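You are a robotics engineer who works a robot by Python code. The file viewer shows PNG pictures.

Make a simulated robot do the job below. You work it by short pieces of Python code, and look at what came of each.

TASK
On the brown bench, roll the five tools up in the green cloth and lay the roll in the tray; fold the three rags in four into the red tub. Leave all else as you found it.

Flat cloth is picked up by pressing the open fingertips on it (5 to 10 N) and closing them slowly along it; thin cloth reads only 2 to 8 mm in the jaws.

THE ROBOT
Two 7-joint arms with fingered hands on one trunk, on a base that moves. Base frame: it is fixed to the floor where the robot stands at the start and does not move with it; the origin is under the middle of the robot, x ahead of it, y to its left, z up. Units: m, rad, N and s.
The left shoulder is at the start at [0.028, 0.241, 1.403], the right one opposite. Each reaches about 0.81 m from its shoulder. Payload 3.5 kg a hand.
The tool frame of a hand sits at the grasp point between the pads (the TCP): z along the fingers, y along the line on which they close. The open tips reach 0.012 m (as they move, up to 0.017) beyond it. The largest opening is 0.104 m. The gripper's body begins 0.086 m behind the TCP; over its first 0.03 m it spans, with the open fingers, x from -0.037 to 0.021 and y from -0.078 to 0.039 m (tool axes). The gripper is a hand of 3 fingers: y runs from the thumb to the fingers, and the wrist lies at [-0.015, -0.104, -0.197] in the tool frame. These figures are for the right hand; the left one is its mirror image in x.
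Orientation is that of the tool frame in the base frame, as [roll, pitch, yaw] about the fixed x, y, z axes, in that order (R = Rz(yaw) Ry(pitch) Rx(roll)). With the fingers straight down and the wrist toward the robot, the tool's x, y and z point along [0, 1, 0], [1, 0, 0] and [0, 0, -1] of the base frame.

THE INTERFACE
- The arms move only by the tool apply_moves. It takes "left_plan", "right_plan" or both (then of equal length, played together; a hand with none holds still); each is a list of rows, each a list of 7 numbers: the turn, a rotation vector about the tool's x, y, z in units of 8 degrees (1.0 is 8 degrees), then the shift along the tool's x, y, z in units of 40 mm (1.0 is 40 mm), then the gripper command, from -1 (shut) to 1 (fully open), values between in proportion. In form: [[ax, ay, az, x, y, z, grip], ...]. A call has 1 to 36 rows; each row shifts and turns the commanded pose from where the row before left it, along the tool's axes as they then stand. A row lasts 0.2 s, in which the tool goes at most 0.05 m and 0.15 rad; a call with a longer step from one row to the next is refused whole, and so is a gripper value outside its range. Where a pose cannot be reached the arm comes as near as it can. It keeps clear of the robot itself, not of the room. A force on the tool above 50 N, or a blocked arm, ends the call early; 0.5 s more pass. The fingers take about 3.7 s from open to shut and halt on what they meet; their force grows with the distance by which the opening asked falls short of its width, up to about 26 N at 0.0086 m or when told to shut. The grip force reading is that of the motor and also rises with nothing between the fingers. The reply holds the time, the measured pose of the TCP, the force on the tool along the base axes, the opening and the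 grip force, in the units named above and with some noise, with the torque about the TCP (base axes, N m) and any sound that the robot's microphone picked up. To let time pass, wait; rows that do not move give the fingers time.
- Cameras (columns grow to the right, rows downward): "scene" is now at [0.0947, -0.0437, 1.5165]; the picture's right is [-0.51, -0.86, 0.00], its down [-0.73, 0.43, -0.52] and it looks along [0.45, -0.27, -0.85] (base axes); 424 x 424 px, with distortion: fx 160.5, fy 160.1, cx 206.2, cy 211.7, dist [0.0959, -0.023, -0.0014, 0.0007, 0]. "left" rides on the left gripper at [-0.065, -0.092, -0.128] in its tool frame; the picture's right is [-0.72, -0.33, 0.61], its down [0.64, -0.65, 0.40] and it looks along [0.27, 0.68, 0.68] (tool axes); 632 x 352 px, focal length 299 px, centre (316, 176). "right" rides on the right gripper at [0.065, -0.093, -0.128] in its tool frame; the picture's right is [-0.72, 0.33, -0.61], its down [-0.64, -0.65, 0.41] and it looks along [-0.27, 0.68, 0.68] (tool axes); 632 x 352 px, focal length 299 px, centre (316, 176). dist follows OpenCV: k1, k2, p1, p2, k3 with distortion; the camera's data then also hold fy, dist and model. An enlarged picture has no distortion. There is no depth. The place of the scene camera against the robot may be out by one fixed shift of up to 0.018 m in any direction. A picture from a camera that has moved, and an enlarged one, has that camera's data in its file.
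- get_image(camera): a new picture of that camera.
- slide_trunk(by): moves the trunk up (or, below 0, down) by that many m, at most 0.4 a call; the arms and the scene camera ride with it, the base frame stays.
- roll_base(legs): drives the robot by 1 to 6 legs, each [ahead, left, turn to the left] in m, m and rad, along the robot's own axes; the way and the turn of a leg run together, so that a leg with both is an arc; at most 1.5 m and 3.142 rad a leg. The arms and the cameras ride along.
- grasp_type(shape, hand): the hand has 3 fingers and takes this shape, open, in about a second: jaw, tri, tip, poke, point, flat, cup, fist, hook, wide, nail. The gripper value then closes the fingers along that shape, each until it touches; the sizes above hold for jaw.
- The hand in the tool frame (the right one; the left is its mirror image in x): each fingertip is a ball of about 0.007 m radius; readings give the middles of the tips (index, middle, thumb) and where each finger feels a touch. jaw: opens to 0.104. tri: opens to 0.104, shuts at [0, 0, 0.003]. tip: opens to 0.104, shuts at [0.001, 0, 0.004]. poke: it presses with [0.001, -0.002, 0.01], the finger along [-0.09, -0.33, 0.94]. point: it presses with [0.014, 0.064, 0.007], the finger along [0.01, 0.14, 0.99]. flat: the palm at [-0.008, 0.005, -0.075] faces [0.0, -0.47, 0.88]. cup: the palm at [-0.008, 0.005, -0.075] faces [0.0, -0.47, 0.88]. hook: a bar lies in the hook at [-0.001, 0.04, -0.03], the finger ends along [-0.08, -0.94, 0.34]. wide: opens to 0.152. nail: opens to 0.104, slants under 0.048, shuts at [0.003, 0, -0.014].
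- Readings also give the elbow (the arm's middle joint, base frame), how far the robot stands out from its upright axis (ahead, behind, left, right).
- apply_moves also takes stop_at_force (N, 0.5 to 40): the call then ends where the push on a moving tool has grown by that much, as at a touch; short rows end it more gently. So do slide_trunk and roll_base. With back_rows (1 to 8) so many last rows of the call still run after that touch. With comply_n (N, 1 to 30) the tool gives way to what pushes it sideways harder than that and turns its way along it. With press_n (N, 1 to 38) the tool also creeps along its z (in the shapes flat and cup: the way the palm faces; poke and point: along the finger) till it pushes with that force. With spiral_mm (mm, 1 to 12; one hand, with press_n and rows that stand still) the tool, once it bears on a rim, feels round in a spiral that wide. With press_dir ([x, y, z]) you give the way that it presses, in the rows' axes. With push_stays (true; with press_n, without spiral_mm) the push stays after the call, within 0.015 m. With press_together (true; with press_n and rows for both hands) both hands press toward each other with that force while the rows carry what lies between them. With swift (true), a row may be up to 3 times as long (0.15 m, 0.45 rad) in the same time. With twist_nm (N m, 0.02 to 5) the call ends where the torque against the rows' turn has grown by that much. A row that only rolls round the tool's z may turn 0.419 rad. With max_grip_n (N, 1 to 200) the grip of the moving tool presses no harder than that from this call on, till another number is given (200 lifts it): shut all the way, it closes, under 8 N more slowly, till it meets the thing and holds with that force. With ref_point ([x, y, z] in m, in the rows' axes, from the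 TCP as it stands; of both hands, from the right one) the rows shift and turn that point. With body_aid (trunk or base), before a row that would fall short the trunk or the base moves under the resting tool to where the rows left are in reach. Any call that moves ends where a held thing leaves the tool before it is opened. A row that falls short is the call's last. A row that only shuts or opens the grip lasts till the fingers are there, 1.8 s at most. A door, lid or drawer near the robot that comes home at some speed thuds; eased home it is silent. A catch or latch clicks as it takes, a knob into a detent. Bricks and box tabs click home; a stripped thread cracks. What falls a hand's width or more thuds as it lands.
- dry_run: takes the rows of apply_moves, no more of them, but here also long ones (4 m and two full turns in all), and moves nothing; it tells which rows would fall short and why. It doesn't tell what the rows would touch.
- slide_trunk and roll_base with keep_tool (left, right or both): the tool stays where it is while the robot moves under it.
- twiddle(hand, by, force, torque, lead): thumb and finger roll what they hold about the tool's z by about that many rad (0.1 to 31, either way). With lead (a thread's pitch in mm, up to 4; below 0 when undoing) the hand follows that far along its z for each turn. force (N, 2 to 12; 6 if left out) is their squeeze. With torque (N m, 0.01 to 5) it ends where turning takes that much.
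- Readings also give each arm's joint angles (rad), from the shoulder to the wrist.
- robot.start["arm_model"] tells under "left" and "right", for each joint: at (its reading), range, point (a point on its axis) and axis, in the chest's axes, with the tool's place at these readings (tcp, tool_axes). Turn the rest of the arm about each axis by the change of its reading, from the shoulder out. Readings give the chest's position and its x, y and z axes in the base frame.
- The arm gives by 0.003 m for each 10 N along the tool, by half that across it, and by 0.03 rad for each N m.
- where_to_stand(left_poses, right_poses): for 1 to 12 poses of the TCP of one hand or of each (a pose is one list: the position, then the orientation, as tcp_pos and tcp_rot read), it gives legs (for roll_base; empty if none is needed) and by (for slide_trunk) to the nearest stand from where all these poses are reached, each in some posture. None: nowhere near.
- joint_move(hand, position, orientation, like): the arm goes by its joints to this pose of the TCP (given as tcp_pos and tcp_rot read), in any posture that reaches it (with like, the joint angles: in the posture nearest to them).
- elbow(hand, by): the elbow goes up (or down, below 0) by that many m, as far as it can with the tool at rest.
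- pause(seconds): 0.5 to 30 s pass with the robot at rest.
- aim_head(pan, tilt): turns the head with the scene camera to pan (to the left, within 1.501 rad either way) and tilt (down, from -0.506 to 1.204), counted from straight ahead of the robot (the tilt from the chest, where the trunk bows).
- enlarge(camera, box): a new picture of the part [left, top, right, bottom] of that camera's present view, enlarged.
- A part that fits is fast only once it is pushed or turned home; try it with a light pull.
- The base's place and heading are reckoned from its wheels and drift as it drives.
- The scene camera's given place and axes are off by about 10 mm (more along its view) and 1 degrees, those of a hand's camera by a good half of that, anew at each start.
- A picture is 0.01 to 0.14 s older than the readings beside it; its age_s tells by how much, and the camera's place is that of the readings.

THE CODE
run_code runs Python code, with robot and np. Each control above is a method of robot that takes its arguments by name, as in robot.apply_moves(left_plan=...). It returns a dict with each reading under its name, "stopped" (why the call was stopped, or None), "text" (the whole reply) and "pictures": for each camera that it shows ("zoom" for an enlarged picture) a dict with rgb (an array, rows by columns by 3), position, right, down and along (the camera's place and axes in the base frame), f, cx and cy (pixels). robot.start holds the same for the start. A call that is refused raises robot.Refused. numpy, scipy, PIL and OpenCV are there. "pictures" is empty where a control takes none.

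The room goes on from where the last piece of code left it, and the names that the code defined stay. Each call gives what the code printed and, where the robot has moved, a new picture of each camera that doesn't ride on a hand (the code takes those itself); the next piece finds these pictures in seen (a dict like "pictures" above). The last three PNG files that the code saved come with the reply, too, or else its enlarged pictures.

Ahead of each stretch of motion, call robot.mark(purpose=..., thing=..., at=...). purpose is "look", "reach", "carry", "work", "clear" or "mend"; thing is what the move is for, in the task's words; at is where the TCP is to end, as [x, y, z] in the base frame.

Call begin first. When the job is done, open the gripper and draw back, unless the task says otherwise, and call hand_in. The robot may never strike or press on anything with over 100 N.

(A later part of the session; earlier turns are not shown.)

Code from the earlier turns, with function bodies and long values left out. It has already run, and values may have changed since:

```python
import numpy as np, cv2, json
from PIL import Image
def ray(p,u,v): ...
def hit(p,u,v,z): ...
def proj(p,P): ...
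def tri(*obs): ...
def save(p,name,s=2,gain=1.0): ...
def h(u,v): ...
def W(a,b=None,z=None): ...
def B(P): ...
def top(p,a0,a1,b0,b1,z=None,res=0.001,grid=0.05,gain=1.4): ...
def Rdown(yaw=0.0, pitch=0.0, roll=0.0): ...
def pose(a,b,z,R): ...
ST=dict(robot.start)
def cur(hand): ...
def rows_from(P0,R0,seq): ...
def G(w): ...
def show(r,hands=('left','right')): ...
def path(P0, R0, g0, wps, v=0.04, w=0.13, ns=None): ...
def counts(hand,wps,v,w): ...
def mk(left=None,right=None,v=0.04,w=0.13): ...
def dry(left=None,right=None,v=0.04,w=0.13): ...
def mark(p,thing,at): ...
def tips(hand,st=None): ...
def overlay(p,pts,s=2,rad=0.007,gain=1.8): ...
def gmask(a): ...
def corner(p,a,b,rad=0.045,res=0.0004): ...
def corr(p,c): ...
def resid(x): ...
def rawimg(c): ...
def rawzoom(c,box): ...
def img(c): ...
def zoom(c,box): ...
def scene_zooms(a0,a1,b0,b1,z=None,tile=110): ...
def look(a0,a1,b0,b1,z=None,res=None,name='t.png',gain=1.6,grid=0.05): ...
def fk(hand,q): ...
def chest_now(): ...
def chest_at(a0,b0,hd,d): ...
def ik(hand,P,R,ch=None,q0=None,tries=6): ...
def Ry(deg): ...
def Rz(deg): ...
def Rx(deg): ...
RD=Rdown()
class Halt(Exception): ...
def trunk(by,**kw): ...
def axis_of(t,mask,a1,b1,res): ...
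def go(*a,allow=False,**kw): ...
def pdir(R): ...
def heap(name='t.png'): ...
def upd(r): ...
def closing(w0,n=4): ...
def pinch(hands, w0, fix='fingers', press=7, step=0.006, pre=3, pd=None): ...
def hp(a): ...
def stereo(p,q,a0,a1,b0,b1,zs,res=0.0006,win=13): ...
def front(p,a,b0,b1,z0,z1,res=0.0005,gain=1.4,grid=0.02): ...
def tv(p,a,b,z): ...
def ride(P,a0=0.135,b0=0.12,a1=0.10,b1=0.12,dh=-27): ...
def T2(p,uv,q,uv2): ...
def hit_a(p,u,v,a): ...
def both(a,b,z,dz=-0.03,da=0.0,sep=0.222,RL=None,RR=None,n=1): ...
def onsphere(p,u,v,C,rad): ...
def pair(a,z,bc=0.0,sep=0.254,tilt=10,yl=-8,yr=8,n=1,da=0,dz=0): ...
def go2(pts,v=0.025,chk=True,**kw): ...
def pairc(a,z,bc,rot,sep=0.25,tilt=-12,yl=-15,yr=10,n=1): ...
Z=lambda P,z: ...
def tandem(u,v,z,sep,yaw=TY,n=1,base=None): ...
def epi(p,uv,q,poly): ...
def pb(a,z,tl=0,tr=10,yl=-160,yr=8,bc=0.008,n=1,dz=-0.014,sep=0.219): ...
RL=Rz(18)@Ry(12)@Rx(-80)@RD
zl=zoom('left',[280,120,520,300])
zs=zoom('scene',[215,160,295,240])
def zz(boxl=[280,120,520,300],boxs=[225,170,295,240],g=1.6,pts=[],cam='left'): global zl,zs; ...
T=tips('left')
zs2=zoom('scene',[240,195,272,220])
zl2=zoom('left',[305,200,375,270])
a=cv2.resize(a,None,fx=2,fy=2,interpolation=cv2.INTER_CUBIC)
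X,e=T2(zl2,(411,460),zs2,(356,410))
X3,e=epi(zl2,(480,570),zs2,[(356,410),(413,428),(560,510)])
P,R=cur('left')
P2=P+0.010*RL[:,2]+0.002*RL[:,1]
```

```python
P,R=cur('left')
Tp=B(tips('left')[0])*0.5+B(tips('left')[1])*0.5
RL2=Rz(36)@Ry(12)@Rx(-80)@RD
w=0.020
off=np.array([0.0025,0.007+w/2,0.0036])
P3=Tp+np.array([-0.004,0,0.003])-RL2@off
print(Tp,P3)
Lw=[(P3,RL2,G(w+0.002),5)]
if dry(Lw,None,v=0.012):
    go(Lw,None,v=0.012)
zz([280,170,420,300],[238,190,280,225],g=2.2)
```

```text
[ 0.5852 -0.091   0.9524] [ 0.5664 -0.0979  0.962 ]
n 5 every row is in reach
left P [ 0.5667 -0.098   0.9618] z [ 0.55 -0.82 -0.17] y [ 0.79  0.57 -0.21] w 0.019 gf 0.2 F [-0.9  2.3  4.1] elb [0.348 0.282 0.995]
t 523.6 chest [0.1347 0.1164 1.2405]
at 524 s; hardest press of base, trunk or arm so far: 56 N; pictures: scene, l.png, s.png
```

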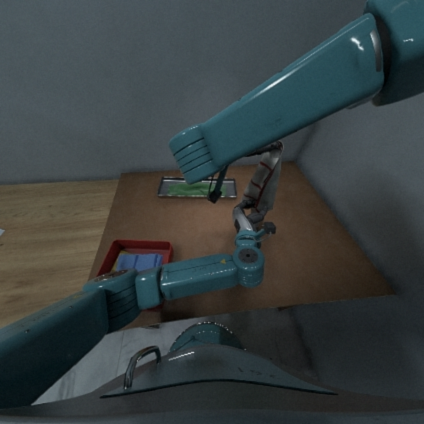

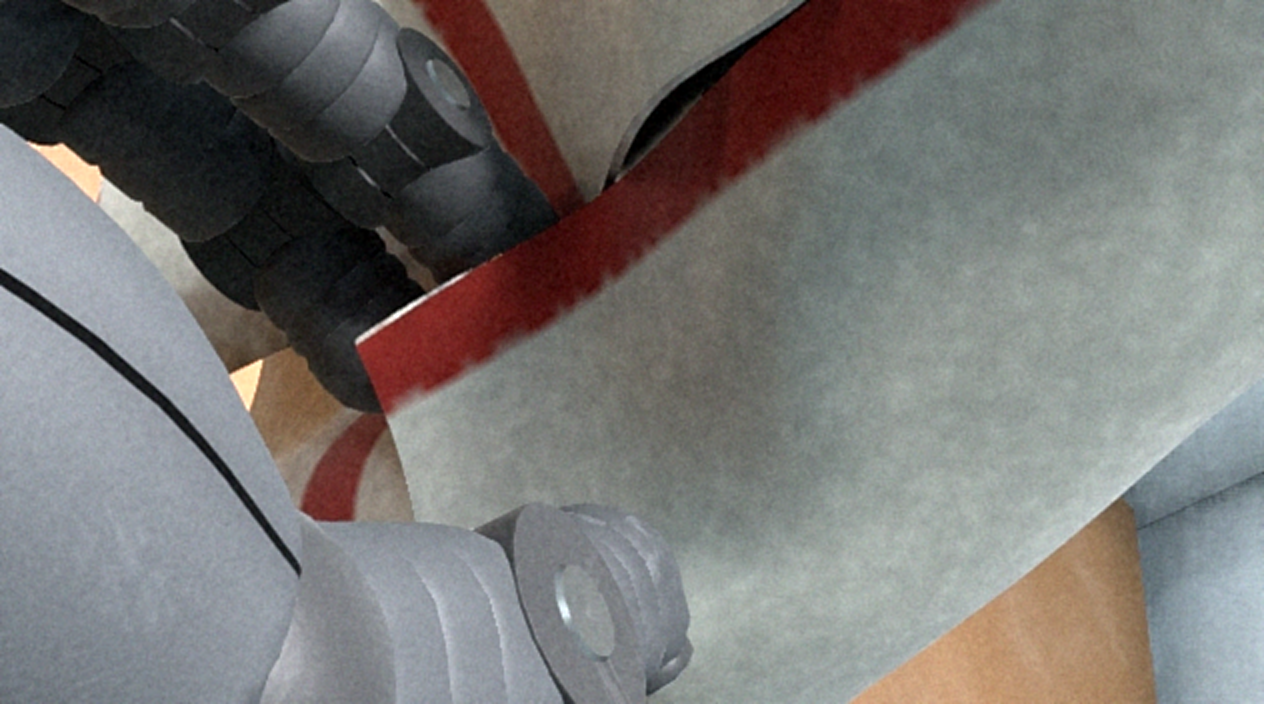

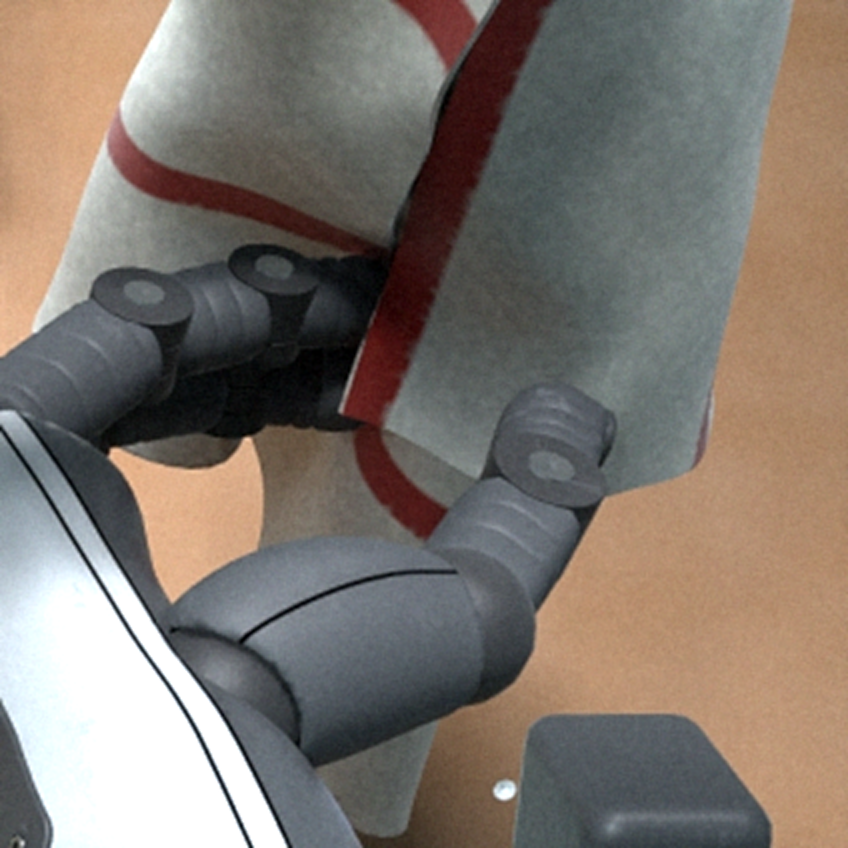

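```python
P,R=cur('left')
wp=[]
for k,w_ in enumerate([0.013,0.007,0.0]):
    wp.append((P+RL2[:,1]*(0.019-w_)/2*0.8+np.array([0,-0.001,0])*(k+1),RL2,G(w_) if w_>0 else -1,1))
wp.append((None,None,-1,2))
go(wp,None,v=0.012,max_grip_n=200)
zz([280,170,420,300],[238,190,280,225],g=2.2)
print(ST['left_touch'] if 'left_touch' in ST else [k for k in ST])
```

```text
left P [ 0.5722 -0.0967  0.9606] z [ 0.55 -0.82 -0.17] y [ 0.79  0.57 -0.21] w 0.0046 gf 26.0 F [-0.9  2.3  3.8] elb [0.349 0.284 0.996]
t 525.3 chest [0.1343 0.1164 1.2406]
[[-0.0066, 0.0109, 0.0108], None, None]
at 526 s; hardest press of base, trunk or arm so far: 56 N; pictures: scene, l.png, s.png
```

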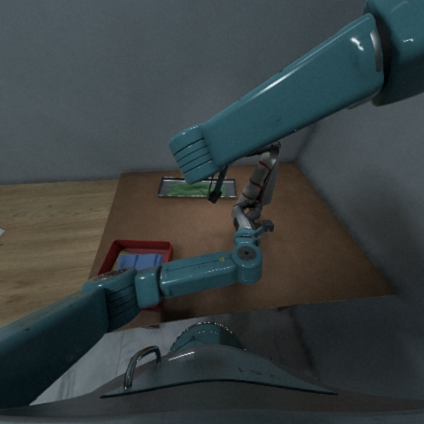

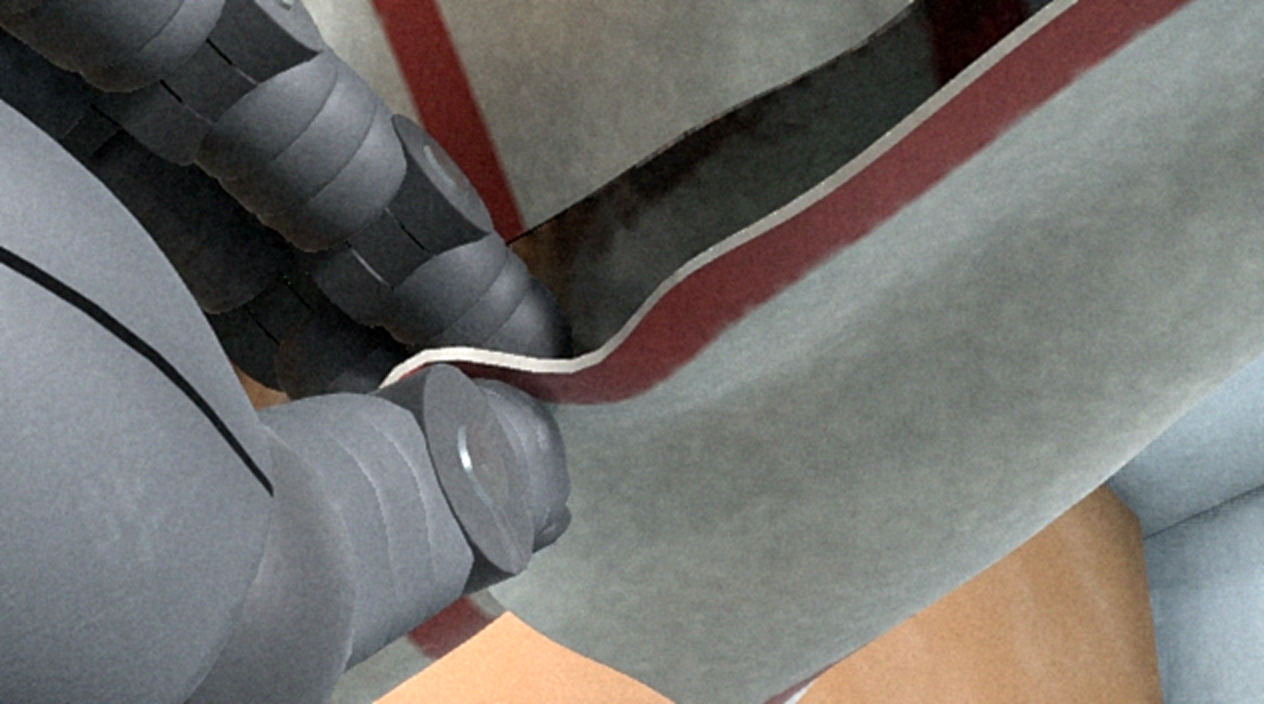

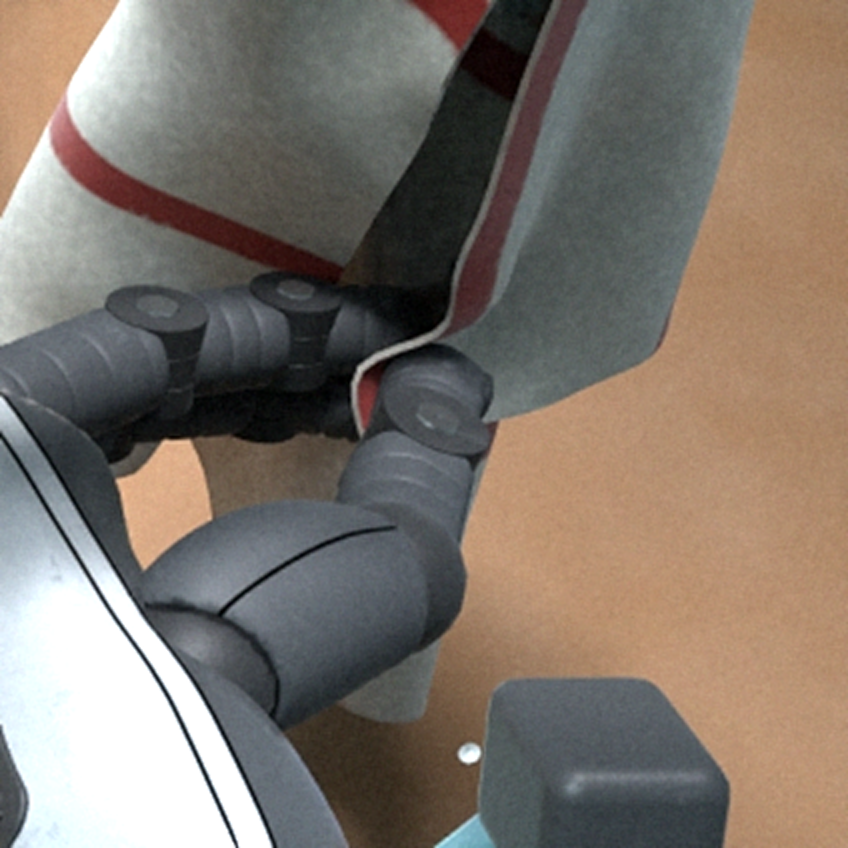

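```python
PL0,RL0=cur('left');PR0,RR0=cur('right')
print(np.linalg.norm(PL0-PR0))
def asm(C,phi,yawl,yawr,rl,rr,d=0.19,yaw=0,tl=0,tr=0,n=1):
    # phi: 0 right hand on top, 90 level, 180 left on top
    u=Rz(yaw)@np.array([0,np.sin(np.radians(phi)),-np.cos(np.radians(phi))])
    C=np.array(C)
    return (C+u*d/2,Rz(yawl)@Ry(-tl)@Rx(rl)@RD,None,n),(C-u*d/2,Rz(yawr)@Ry(-tr)@Rx(rr)@RD,None,n)
half=[asm([0.59,-0.06,1.065],25,15,3,-58,-52,tl=-5),asm([0.60,-0.01,1.08],58,3,5,-36,-24,tl=3,tr=3),asm([0.61,0.04,1.09],90,-8,6,-8,6,tl=5,tr=5)]
for yw,rl,bb in [(-20,70,0.14),(-30,75,0.14),(-45,75,0.14),(-20,60,0.10),(-10,70,0.18),(-45,85,0.14)]:
    rest=[asm([0.61,(0.04*2+bb)/3,1.095],120,yw/3-5,yw/3,rl/3-5,30,yaw=yw/3),asm([0.61,(0.04+2*bb)/3,1.10],148,yw*2/3,yw*2/3,rl*2/3,55,yaw=yw*2/3),asm([0.61,bb,1.10],172,yw,yw,rl,78,yaw=yw)]
    pts=half+rest
    print(yw,rl,bb); dry([p[0] for p in pts],[p[1] for p in pts],v=0.03)
pz=zoom('right',[220,190,340,280]);save(pz,'r.png',2,2.2)
```

```text
0.19983728380860263
-20 70 0.14
n 26 every row is in reach
-30 75 0.14
n 27 every row is in reach
-45 75 0.14
n 28 every row is in reach
-20 60 0.1
n 26 every row is in reach
-10 70 0.18
n 26 every row is in reach
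-45 85 0.14
n 29 every row is in reach
at 528 s; hardest press of base, trunk or arm so far: 56 N; pictures: scene, r.png
```

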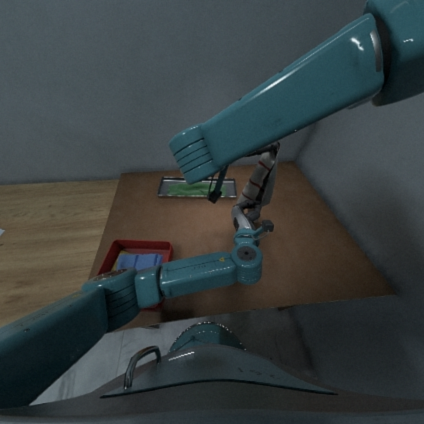

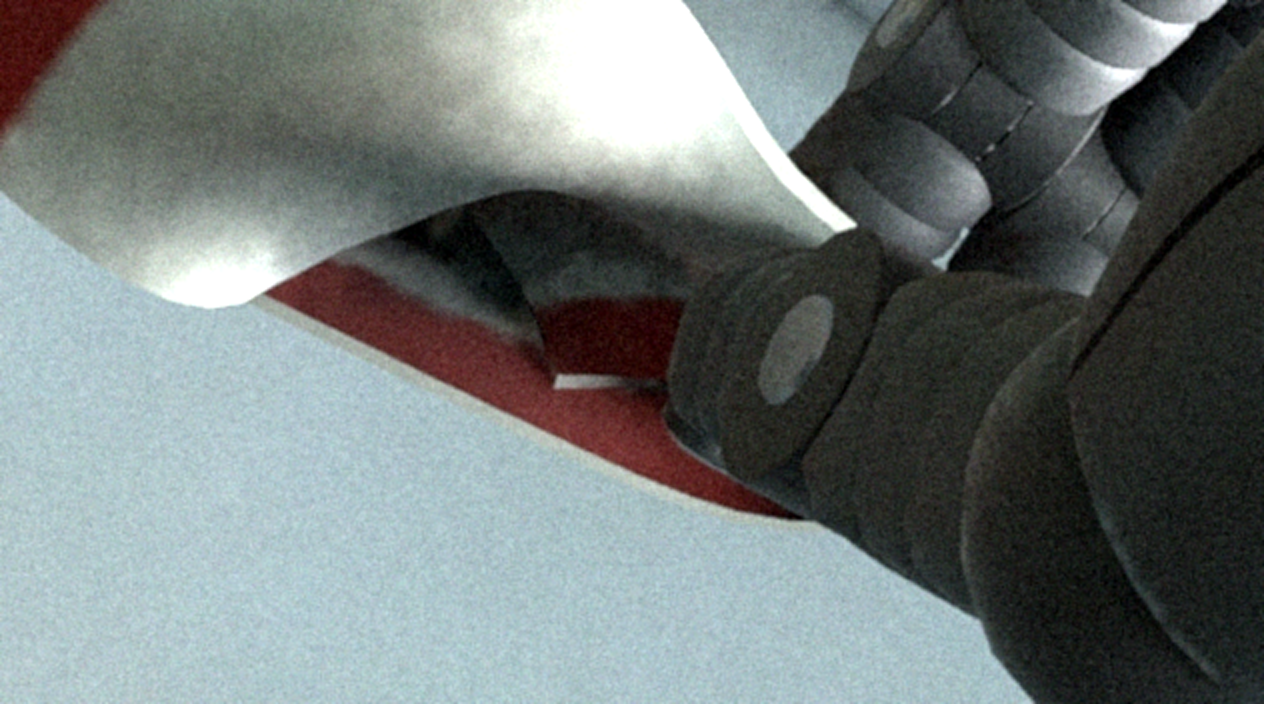

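```python
mark('work','striped rag, open it between the hands',half[-1][0][0])
r=go2(half,v=0.03,chk=False)
save(img('left'),'l.png',2,1.4);save(img('right'),'r.png',2,1.4);save(zoom('scene',[130,110,290,270]),'s.png',2,1.6)
```

```text
left P [0.6088 0.1361 1.0891] z [ 0.07 -0.15 -0.99] y [ 0.99 -0.14  0.09] w 0.0008 gf 26.0 F [ 0.2 -0.2  0.5] elb [0.461 0.469 1.226]
right P [ 0.6108 -0.0548  1.0906] z [ 0.08  0.11 -0.99] y [0.99 0.1  0.09] w 0.003 gf 25.3 F [-0.5  0.6 -0.4] elb [ 0.34  -0.336  1.281]
t 531.2 chest [0.1341 0.1166 1.2419]
at 533 s; hardest press of base, trunk or arm so far: 56 N; pictures: scene, l.png, r.png, s.png
```

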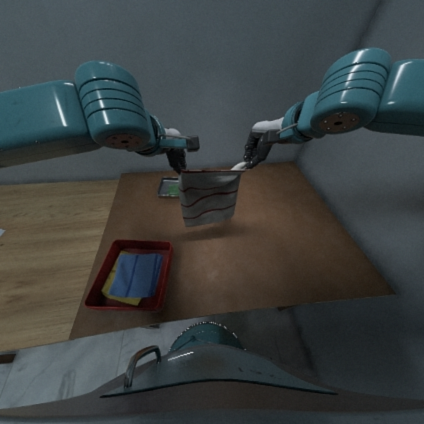

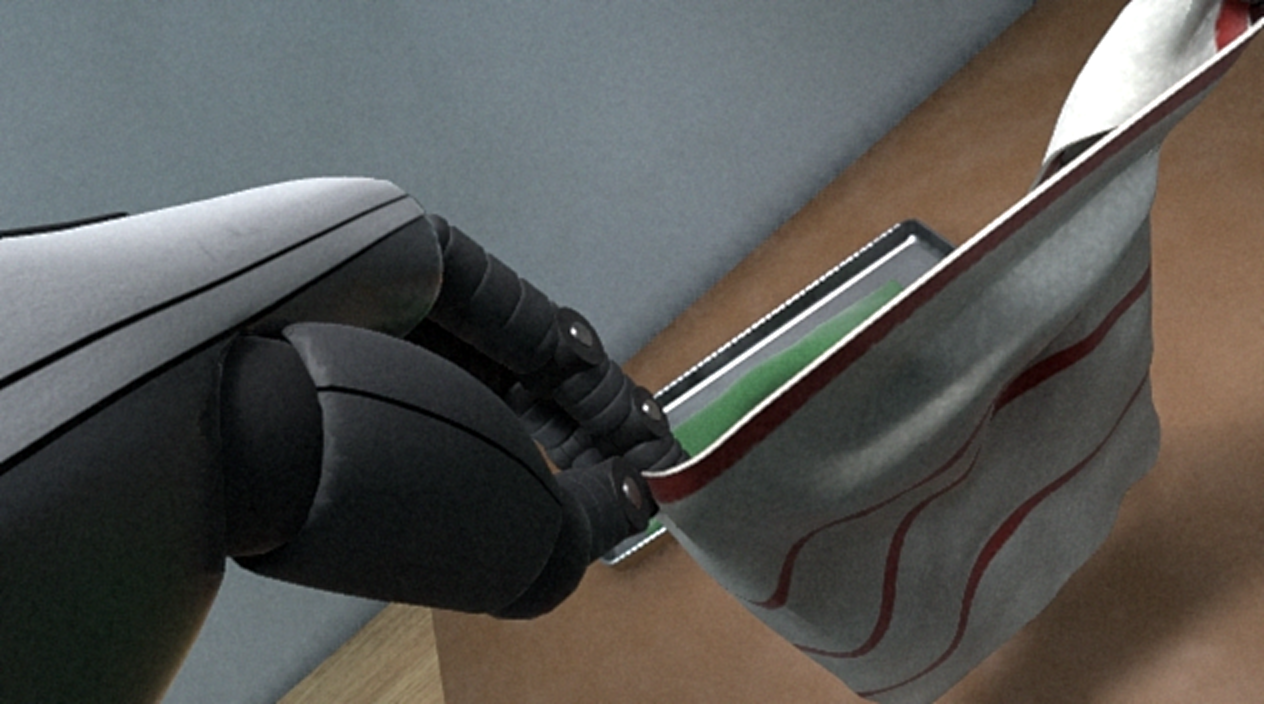

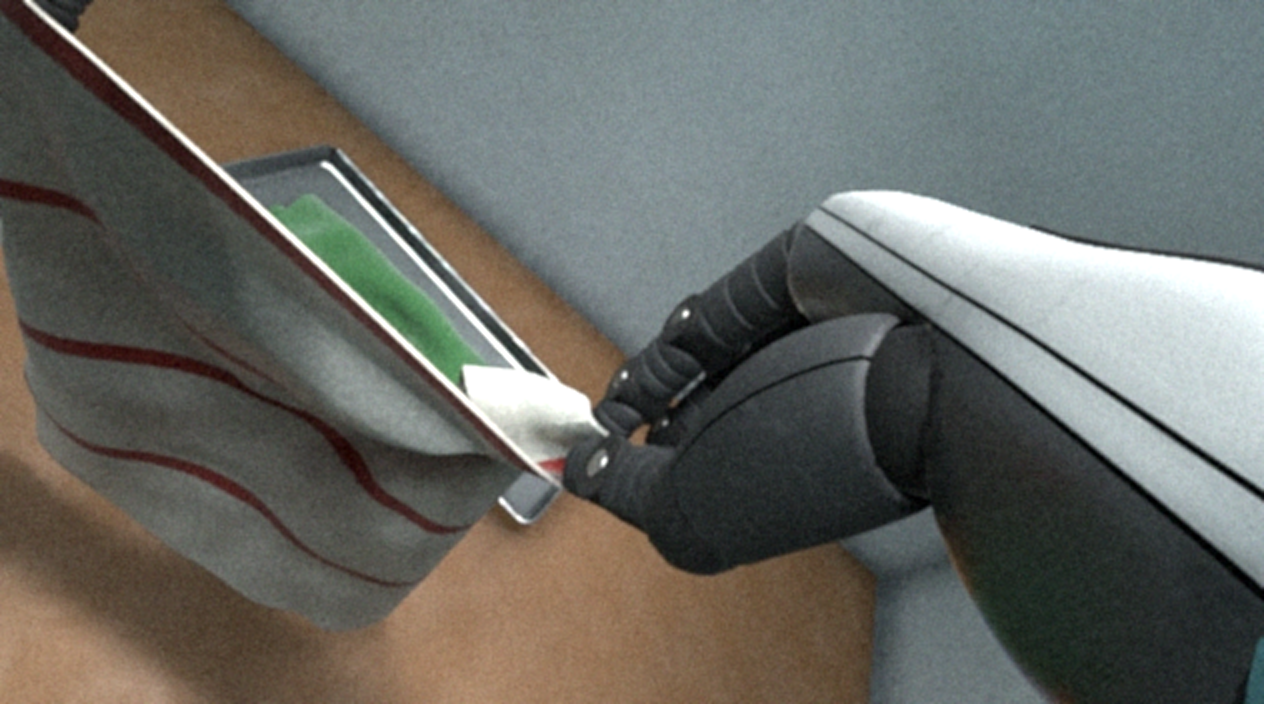

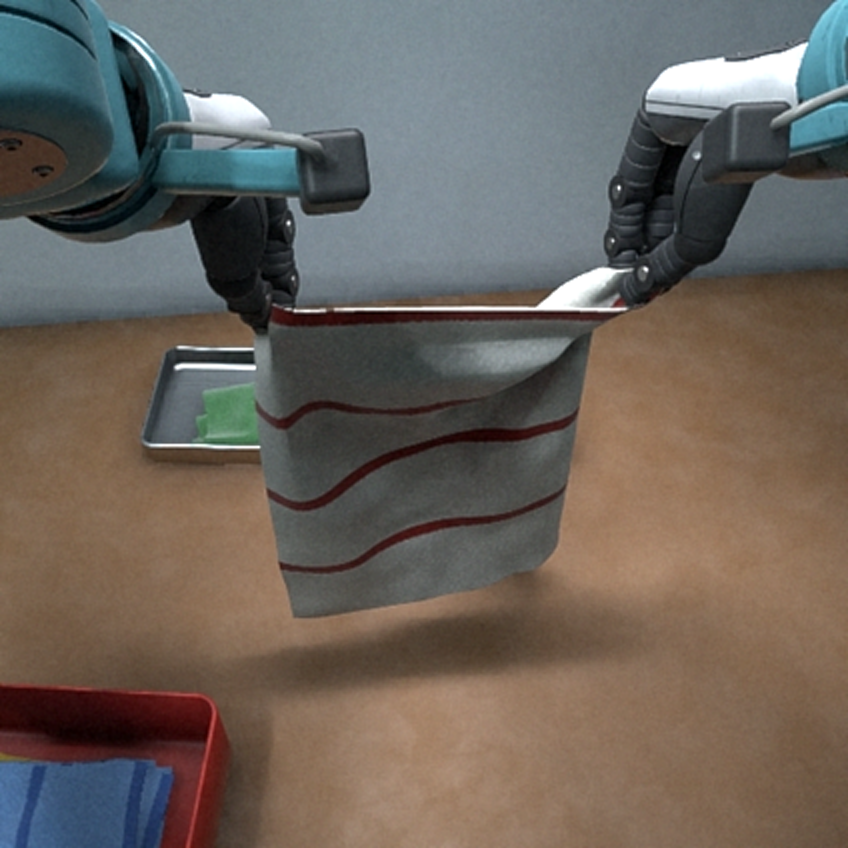

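```python
save(zoom('left',[280,190,400,280]),'l.png',2,2.2);save(zoom('right',[200,160,340,270]),'r.png',2,1.6);save(zoom('scene',[165,150,205,190]),'s.png',2,2.2)
print(ST['left_touch'],ST['right_touch'],ST['left_fingertips'],ST['right_fingertips'])
```

```text
[[-0.0066, 0.0109, 0.0108], None, None] [[0.004, 0.0119, 0.0118], None, None] [[-0.007, 0.0005, 0.0011], [0.0096, 0.0092, 0.0039], [0.0033, 0.0029, -0.0008]] [[0.0068, 0.011, 0.0045], [-0.0104, 0.001, 0.0001], [0.0079, -0.0032, 0.0003]]
at 534 s; hardest press of base, trunk or arm so far: 56 N; pictures: l.png, r.png, s.png
```

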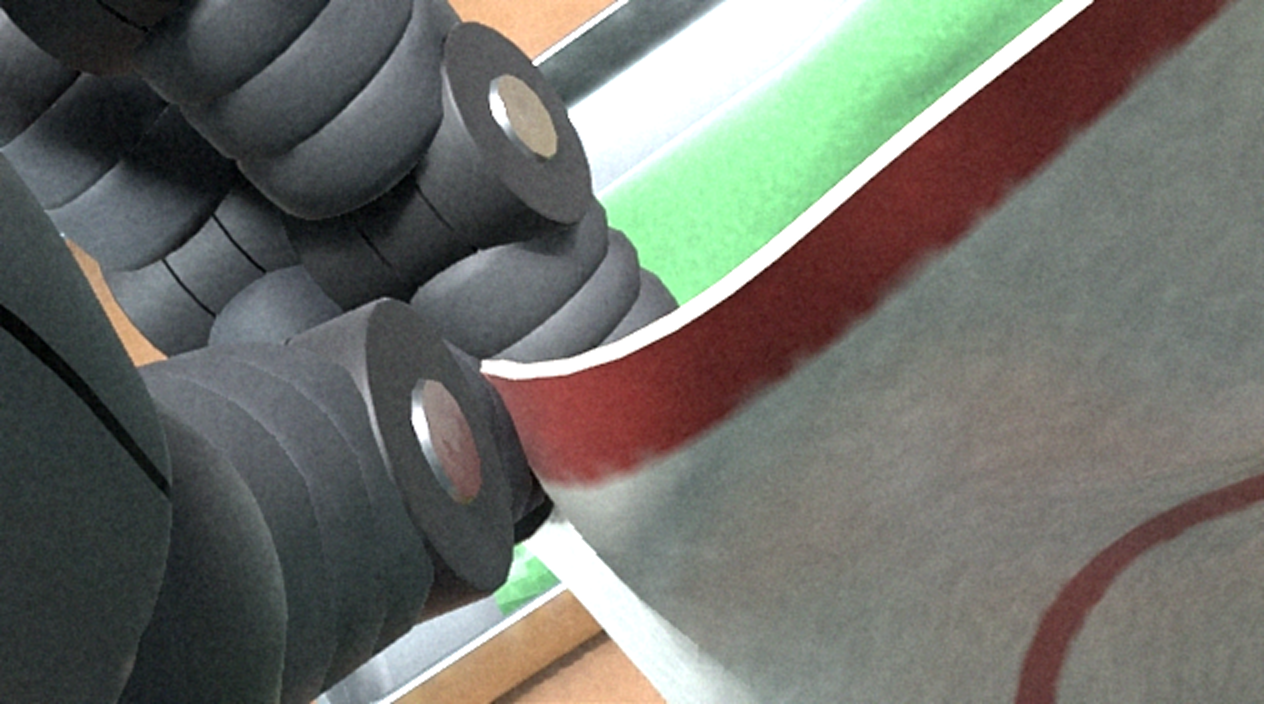

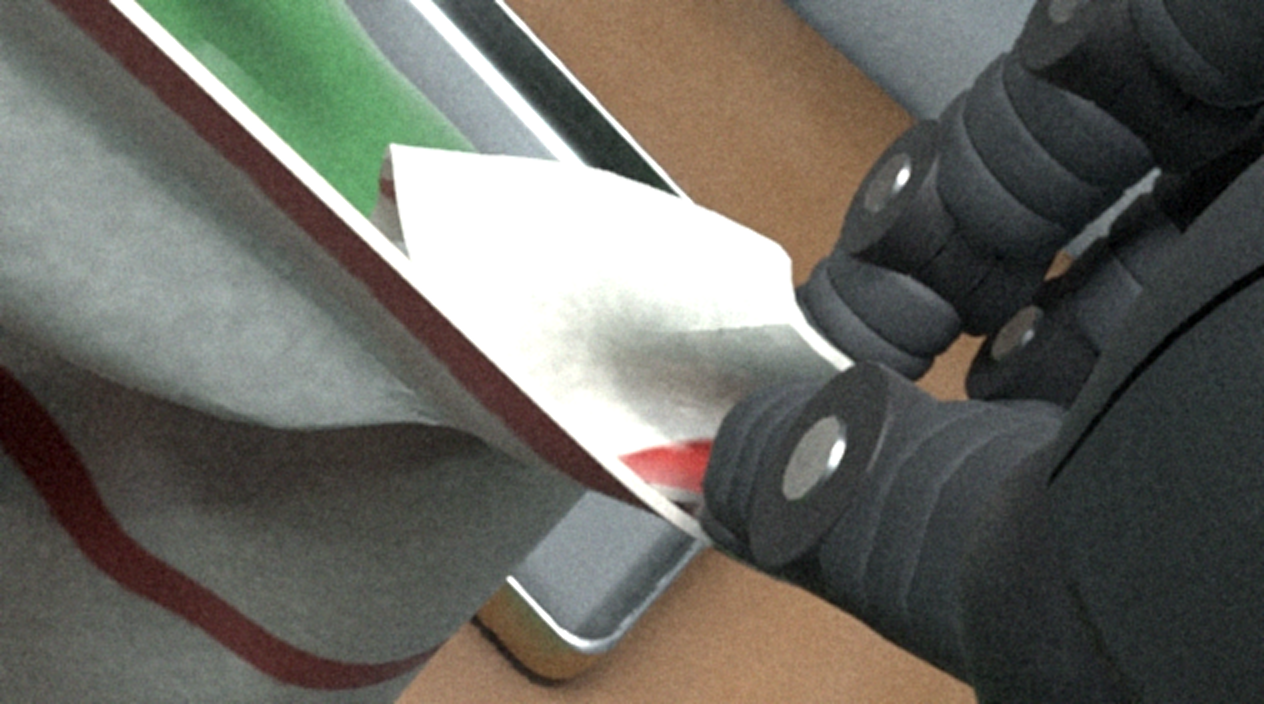

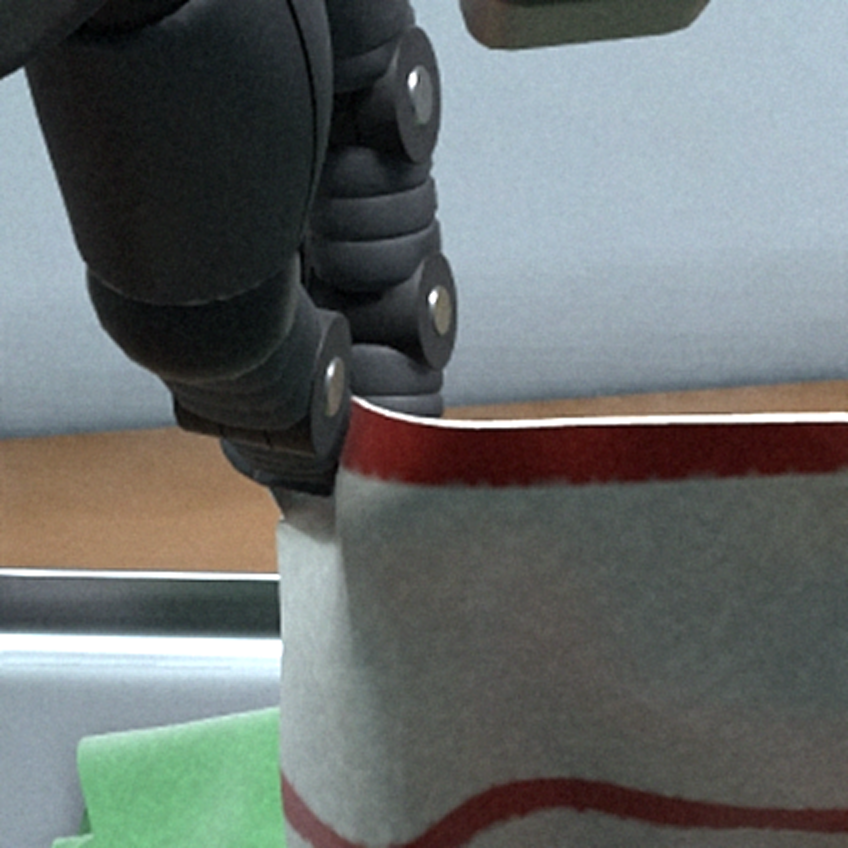

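```python
yw,rl,bb=-20,72,0.115
rest=[asm([0.61,(0.04*2+bb)/3,1.095],120,yw/3-5,yw/3,rl/3-5,30,yaw=yw/3),asm([0.61,(0.04+2*bb)/3,1.10],148,yw*2/3,yw*2/3,rl*2/3,55,yaw=yw*2/3),asm([0.61,bb,1.10],174,yw,yw,rl,76,yaw=yw)]
mark('work','striped rag, hang it from the clean corner',rest[-1][0][0])
r=go2(rest,v=0.03)
save(img('left'),'l.png',2,1.4);save(img('right'),'r.png',2,1.4);save(zoom('scene',[130,110,290,270]),'s.png',2,1.6)
```

```text
n 12 every row is in reach
left P [0.6134 0.1245 1.1943] z [ 0.32  0.89 -0.31] y [ 0.94 -0.34  0.01] w 0.0008 gf 26.2 F [ 0.2 -0.9  0.6] elb [0.441 0.253 1.359]
right P [0.605  0.1052 1.0053] z [ 0.33  0.91 -0.25] y [ 0.94 -0.34 -0.  ] w 0.003 gf 26.0 F [ 1.1  1.9 -0.1] elb [ 0.286 -0.276  1.031]
t 536.8 chest [0.1343 0.1165 1.2416]
at 539 s; hardest press of base, trunk or arm so far: 56 N; pictures: scene, l.png, r.png, s.png
```

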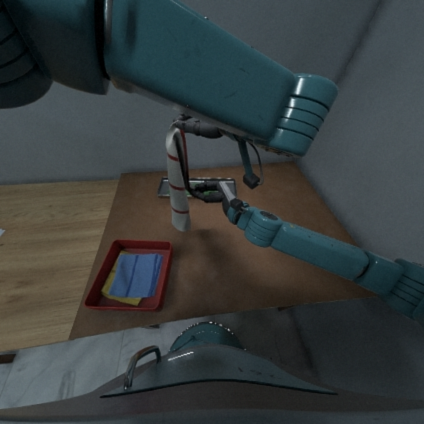

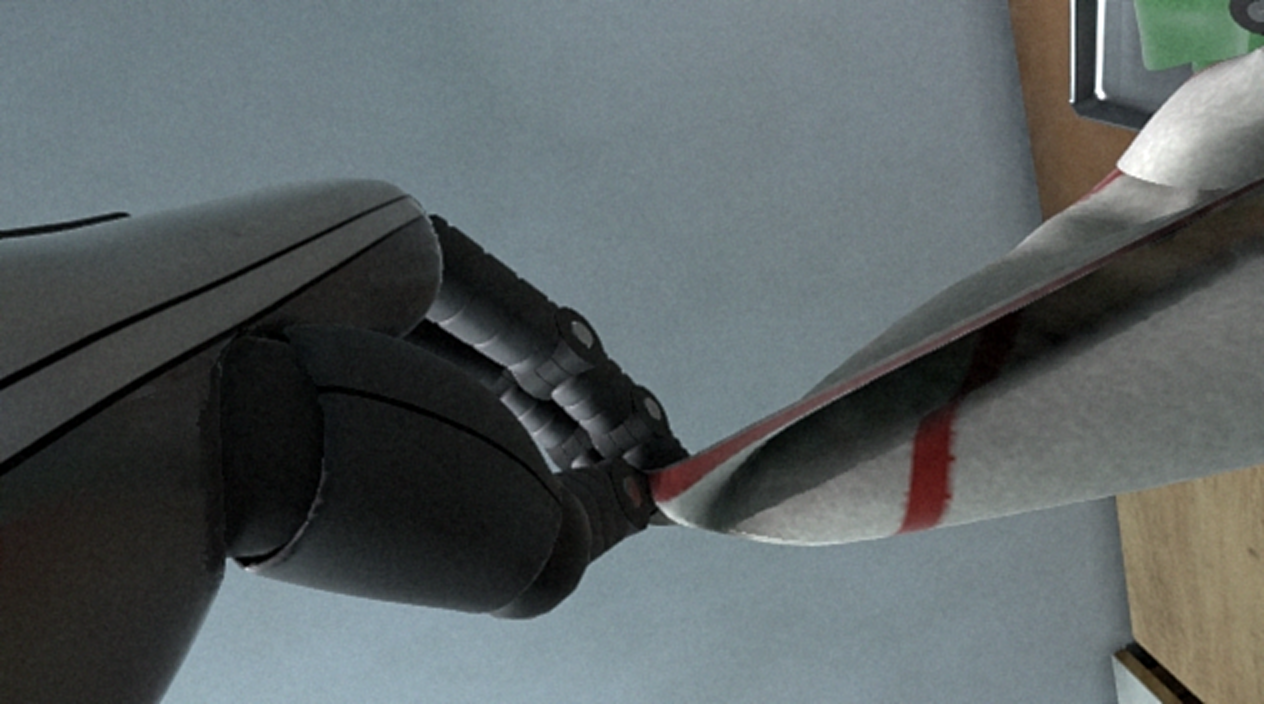

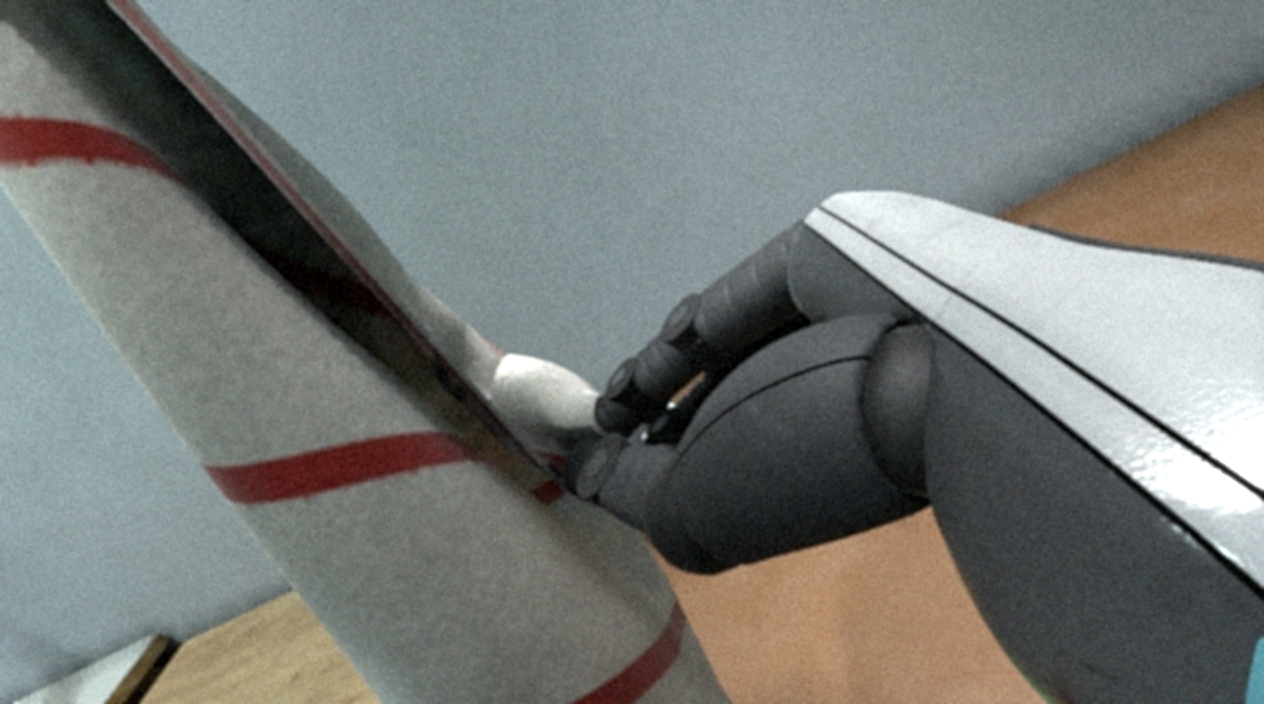

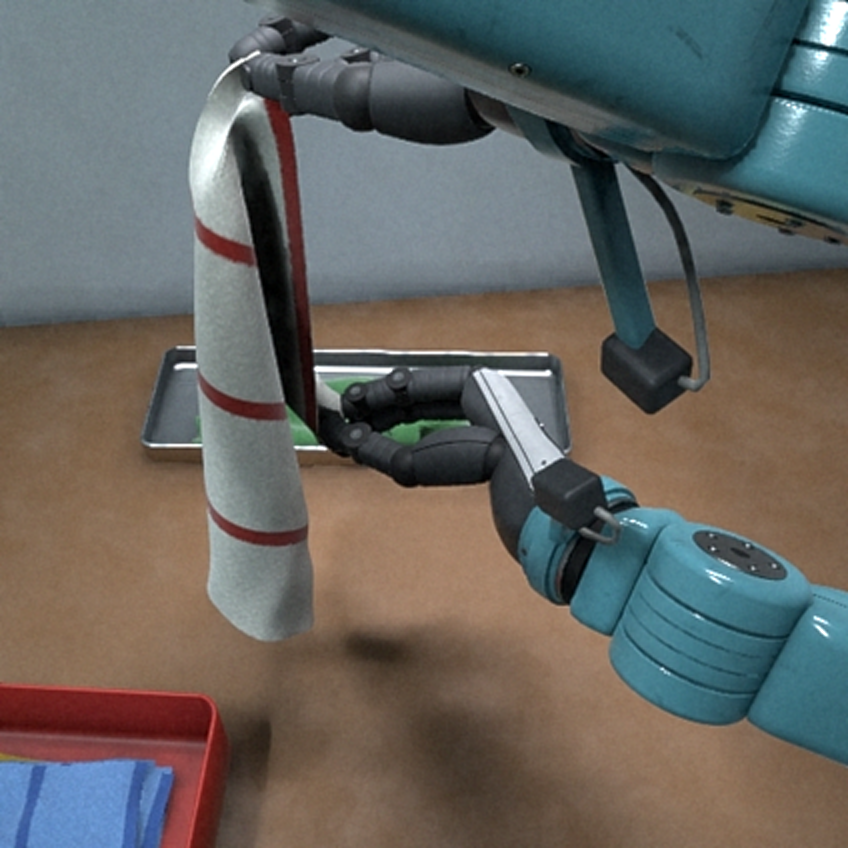

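```python
PR,RR=cur('right')
P1=PR-0.03*RR[:,2]+[0,0,-0.008]
P2=PR-0.075*RR[:,2]+[0,0,-0.075]
Rw=[(None,None,G(0.022),3),(P1,RR,G(0.024)),(P2,RR,G(0.022))]
if dry(None,Rw,v=0.02):
    mark('reach','striped rag, hanging hem corner',P2)
    go(None,Rw,v=0.02,allow=True)
pl=img('left');pr=img('right');zs=zoom('scene',[130,110,290,270])
save(pl,'l.png',2,1.4);save(pr,'r.png',2,1.4);save(zs,'s.png',2,1.6)
```

```text
n 9 every row is in reach
NOTE ['stopped in row 9 (right hand): the held thing left the tool; the commanded pose is now the measured one']
STOPPED stopped in row 9 (right hand): the held thing left the tool; the commanded pose is now the measured one
right P [0.5837 0.0468 0.961 ] z [ 0.33  0.91 -0.25] y [ 0.94 -0.34 -0.  ] w 0.0213 gf 0.2 F [ 0.6  2.6 -0.6] elb [ 0.234 -0.309  1.024]
t 541.8 chest [0.1342 0.1164 1.2411]
at 543 s; hardest press of base, trunk or arm so far: 56 N; pictures: scene, l.png, r.png, s.png
```

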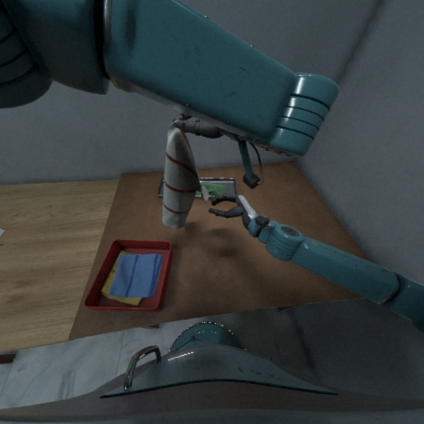

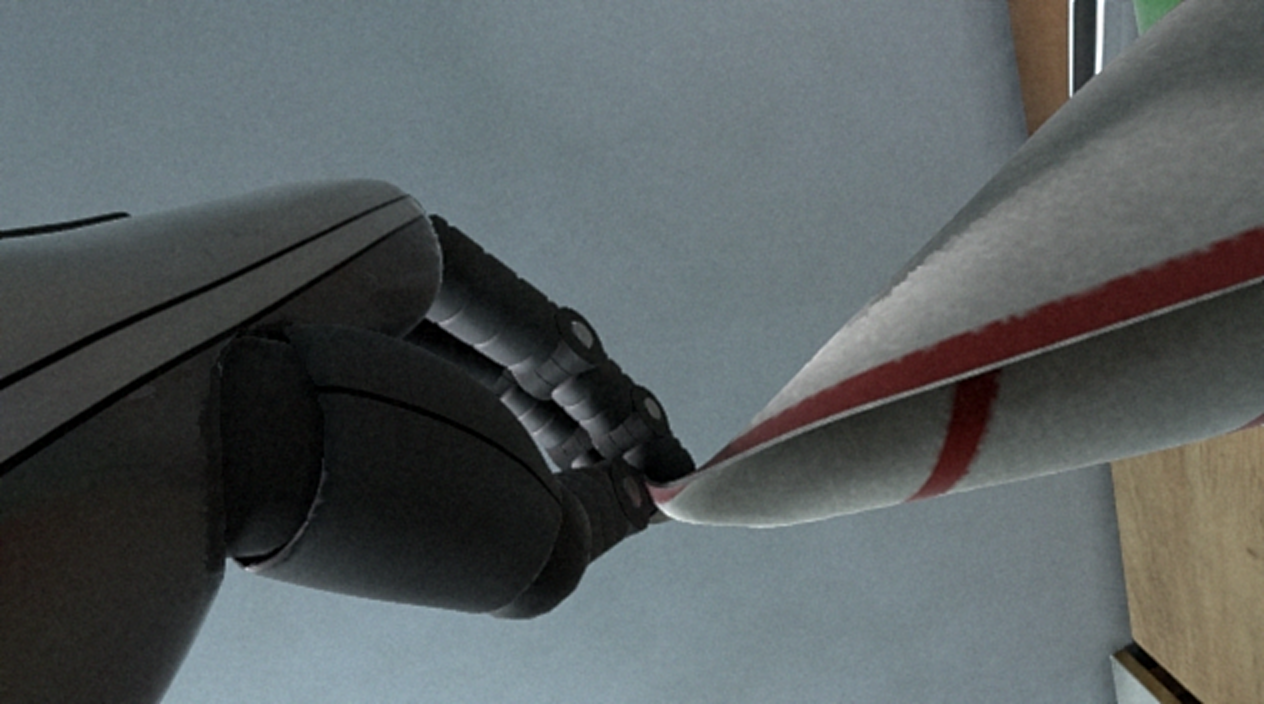

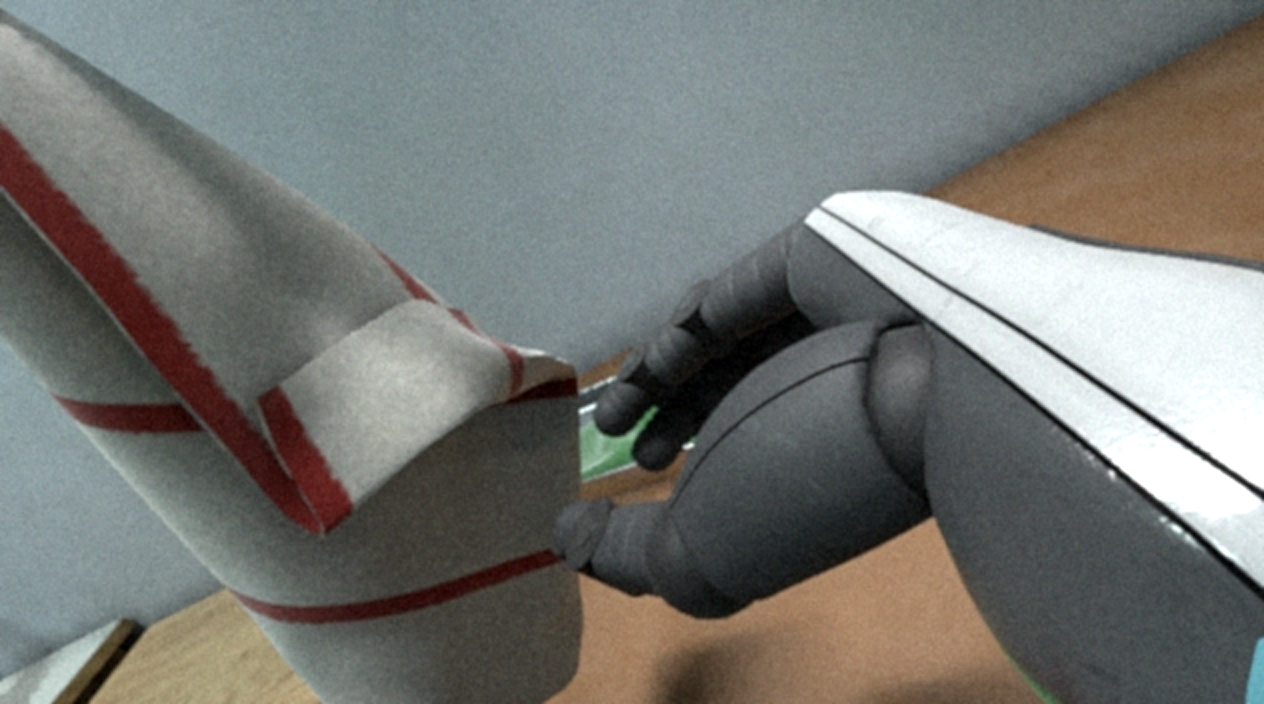

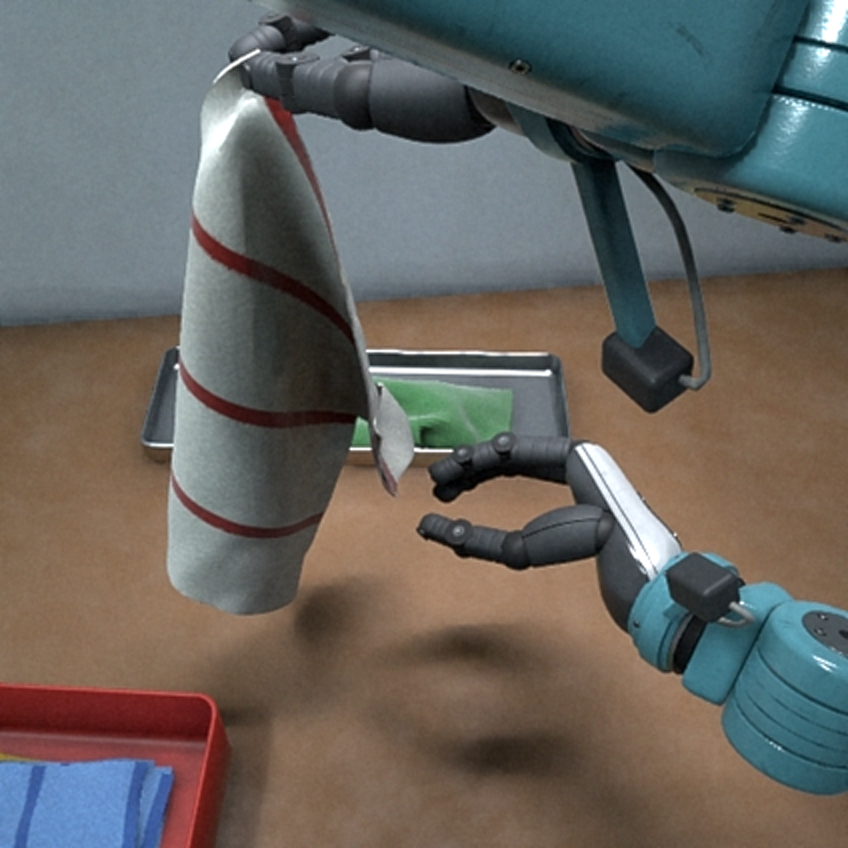

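```python
zr=zoom('right',[90,120,330,300]);zs=zoom('scene',[185,170,225,210])
save(zr,'r.png',2,1.6);save(zs,'s.png',2,1.8)
```

```text
at 545 s; hardest press of base, trunk or arm so far: 56 N; pictures: r.png, s.png
```

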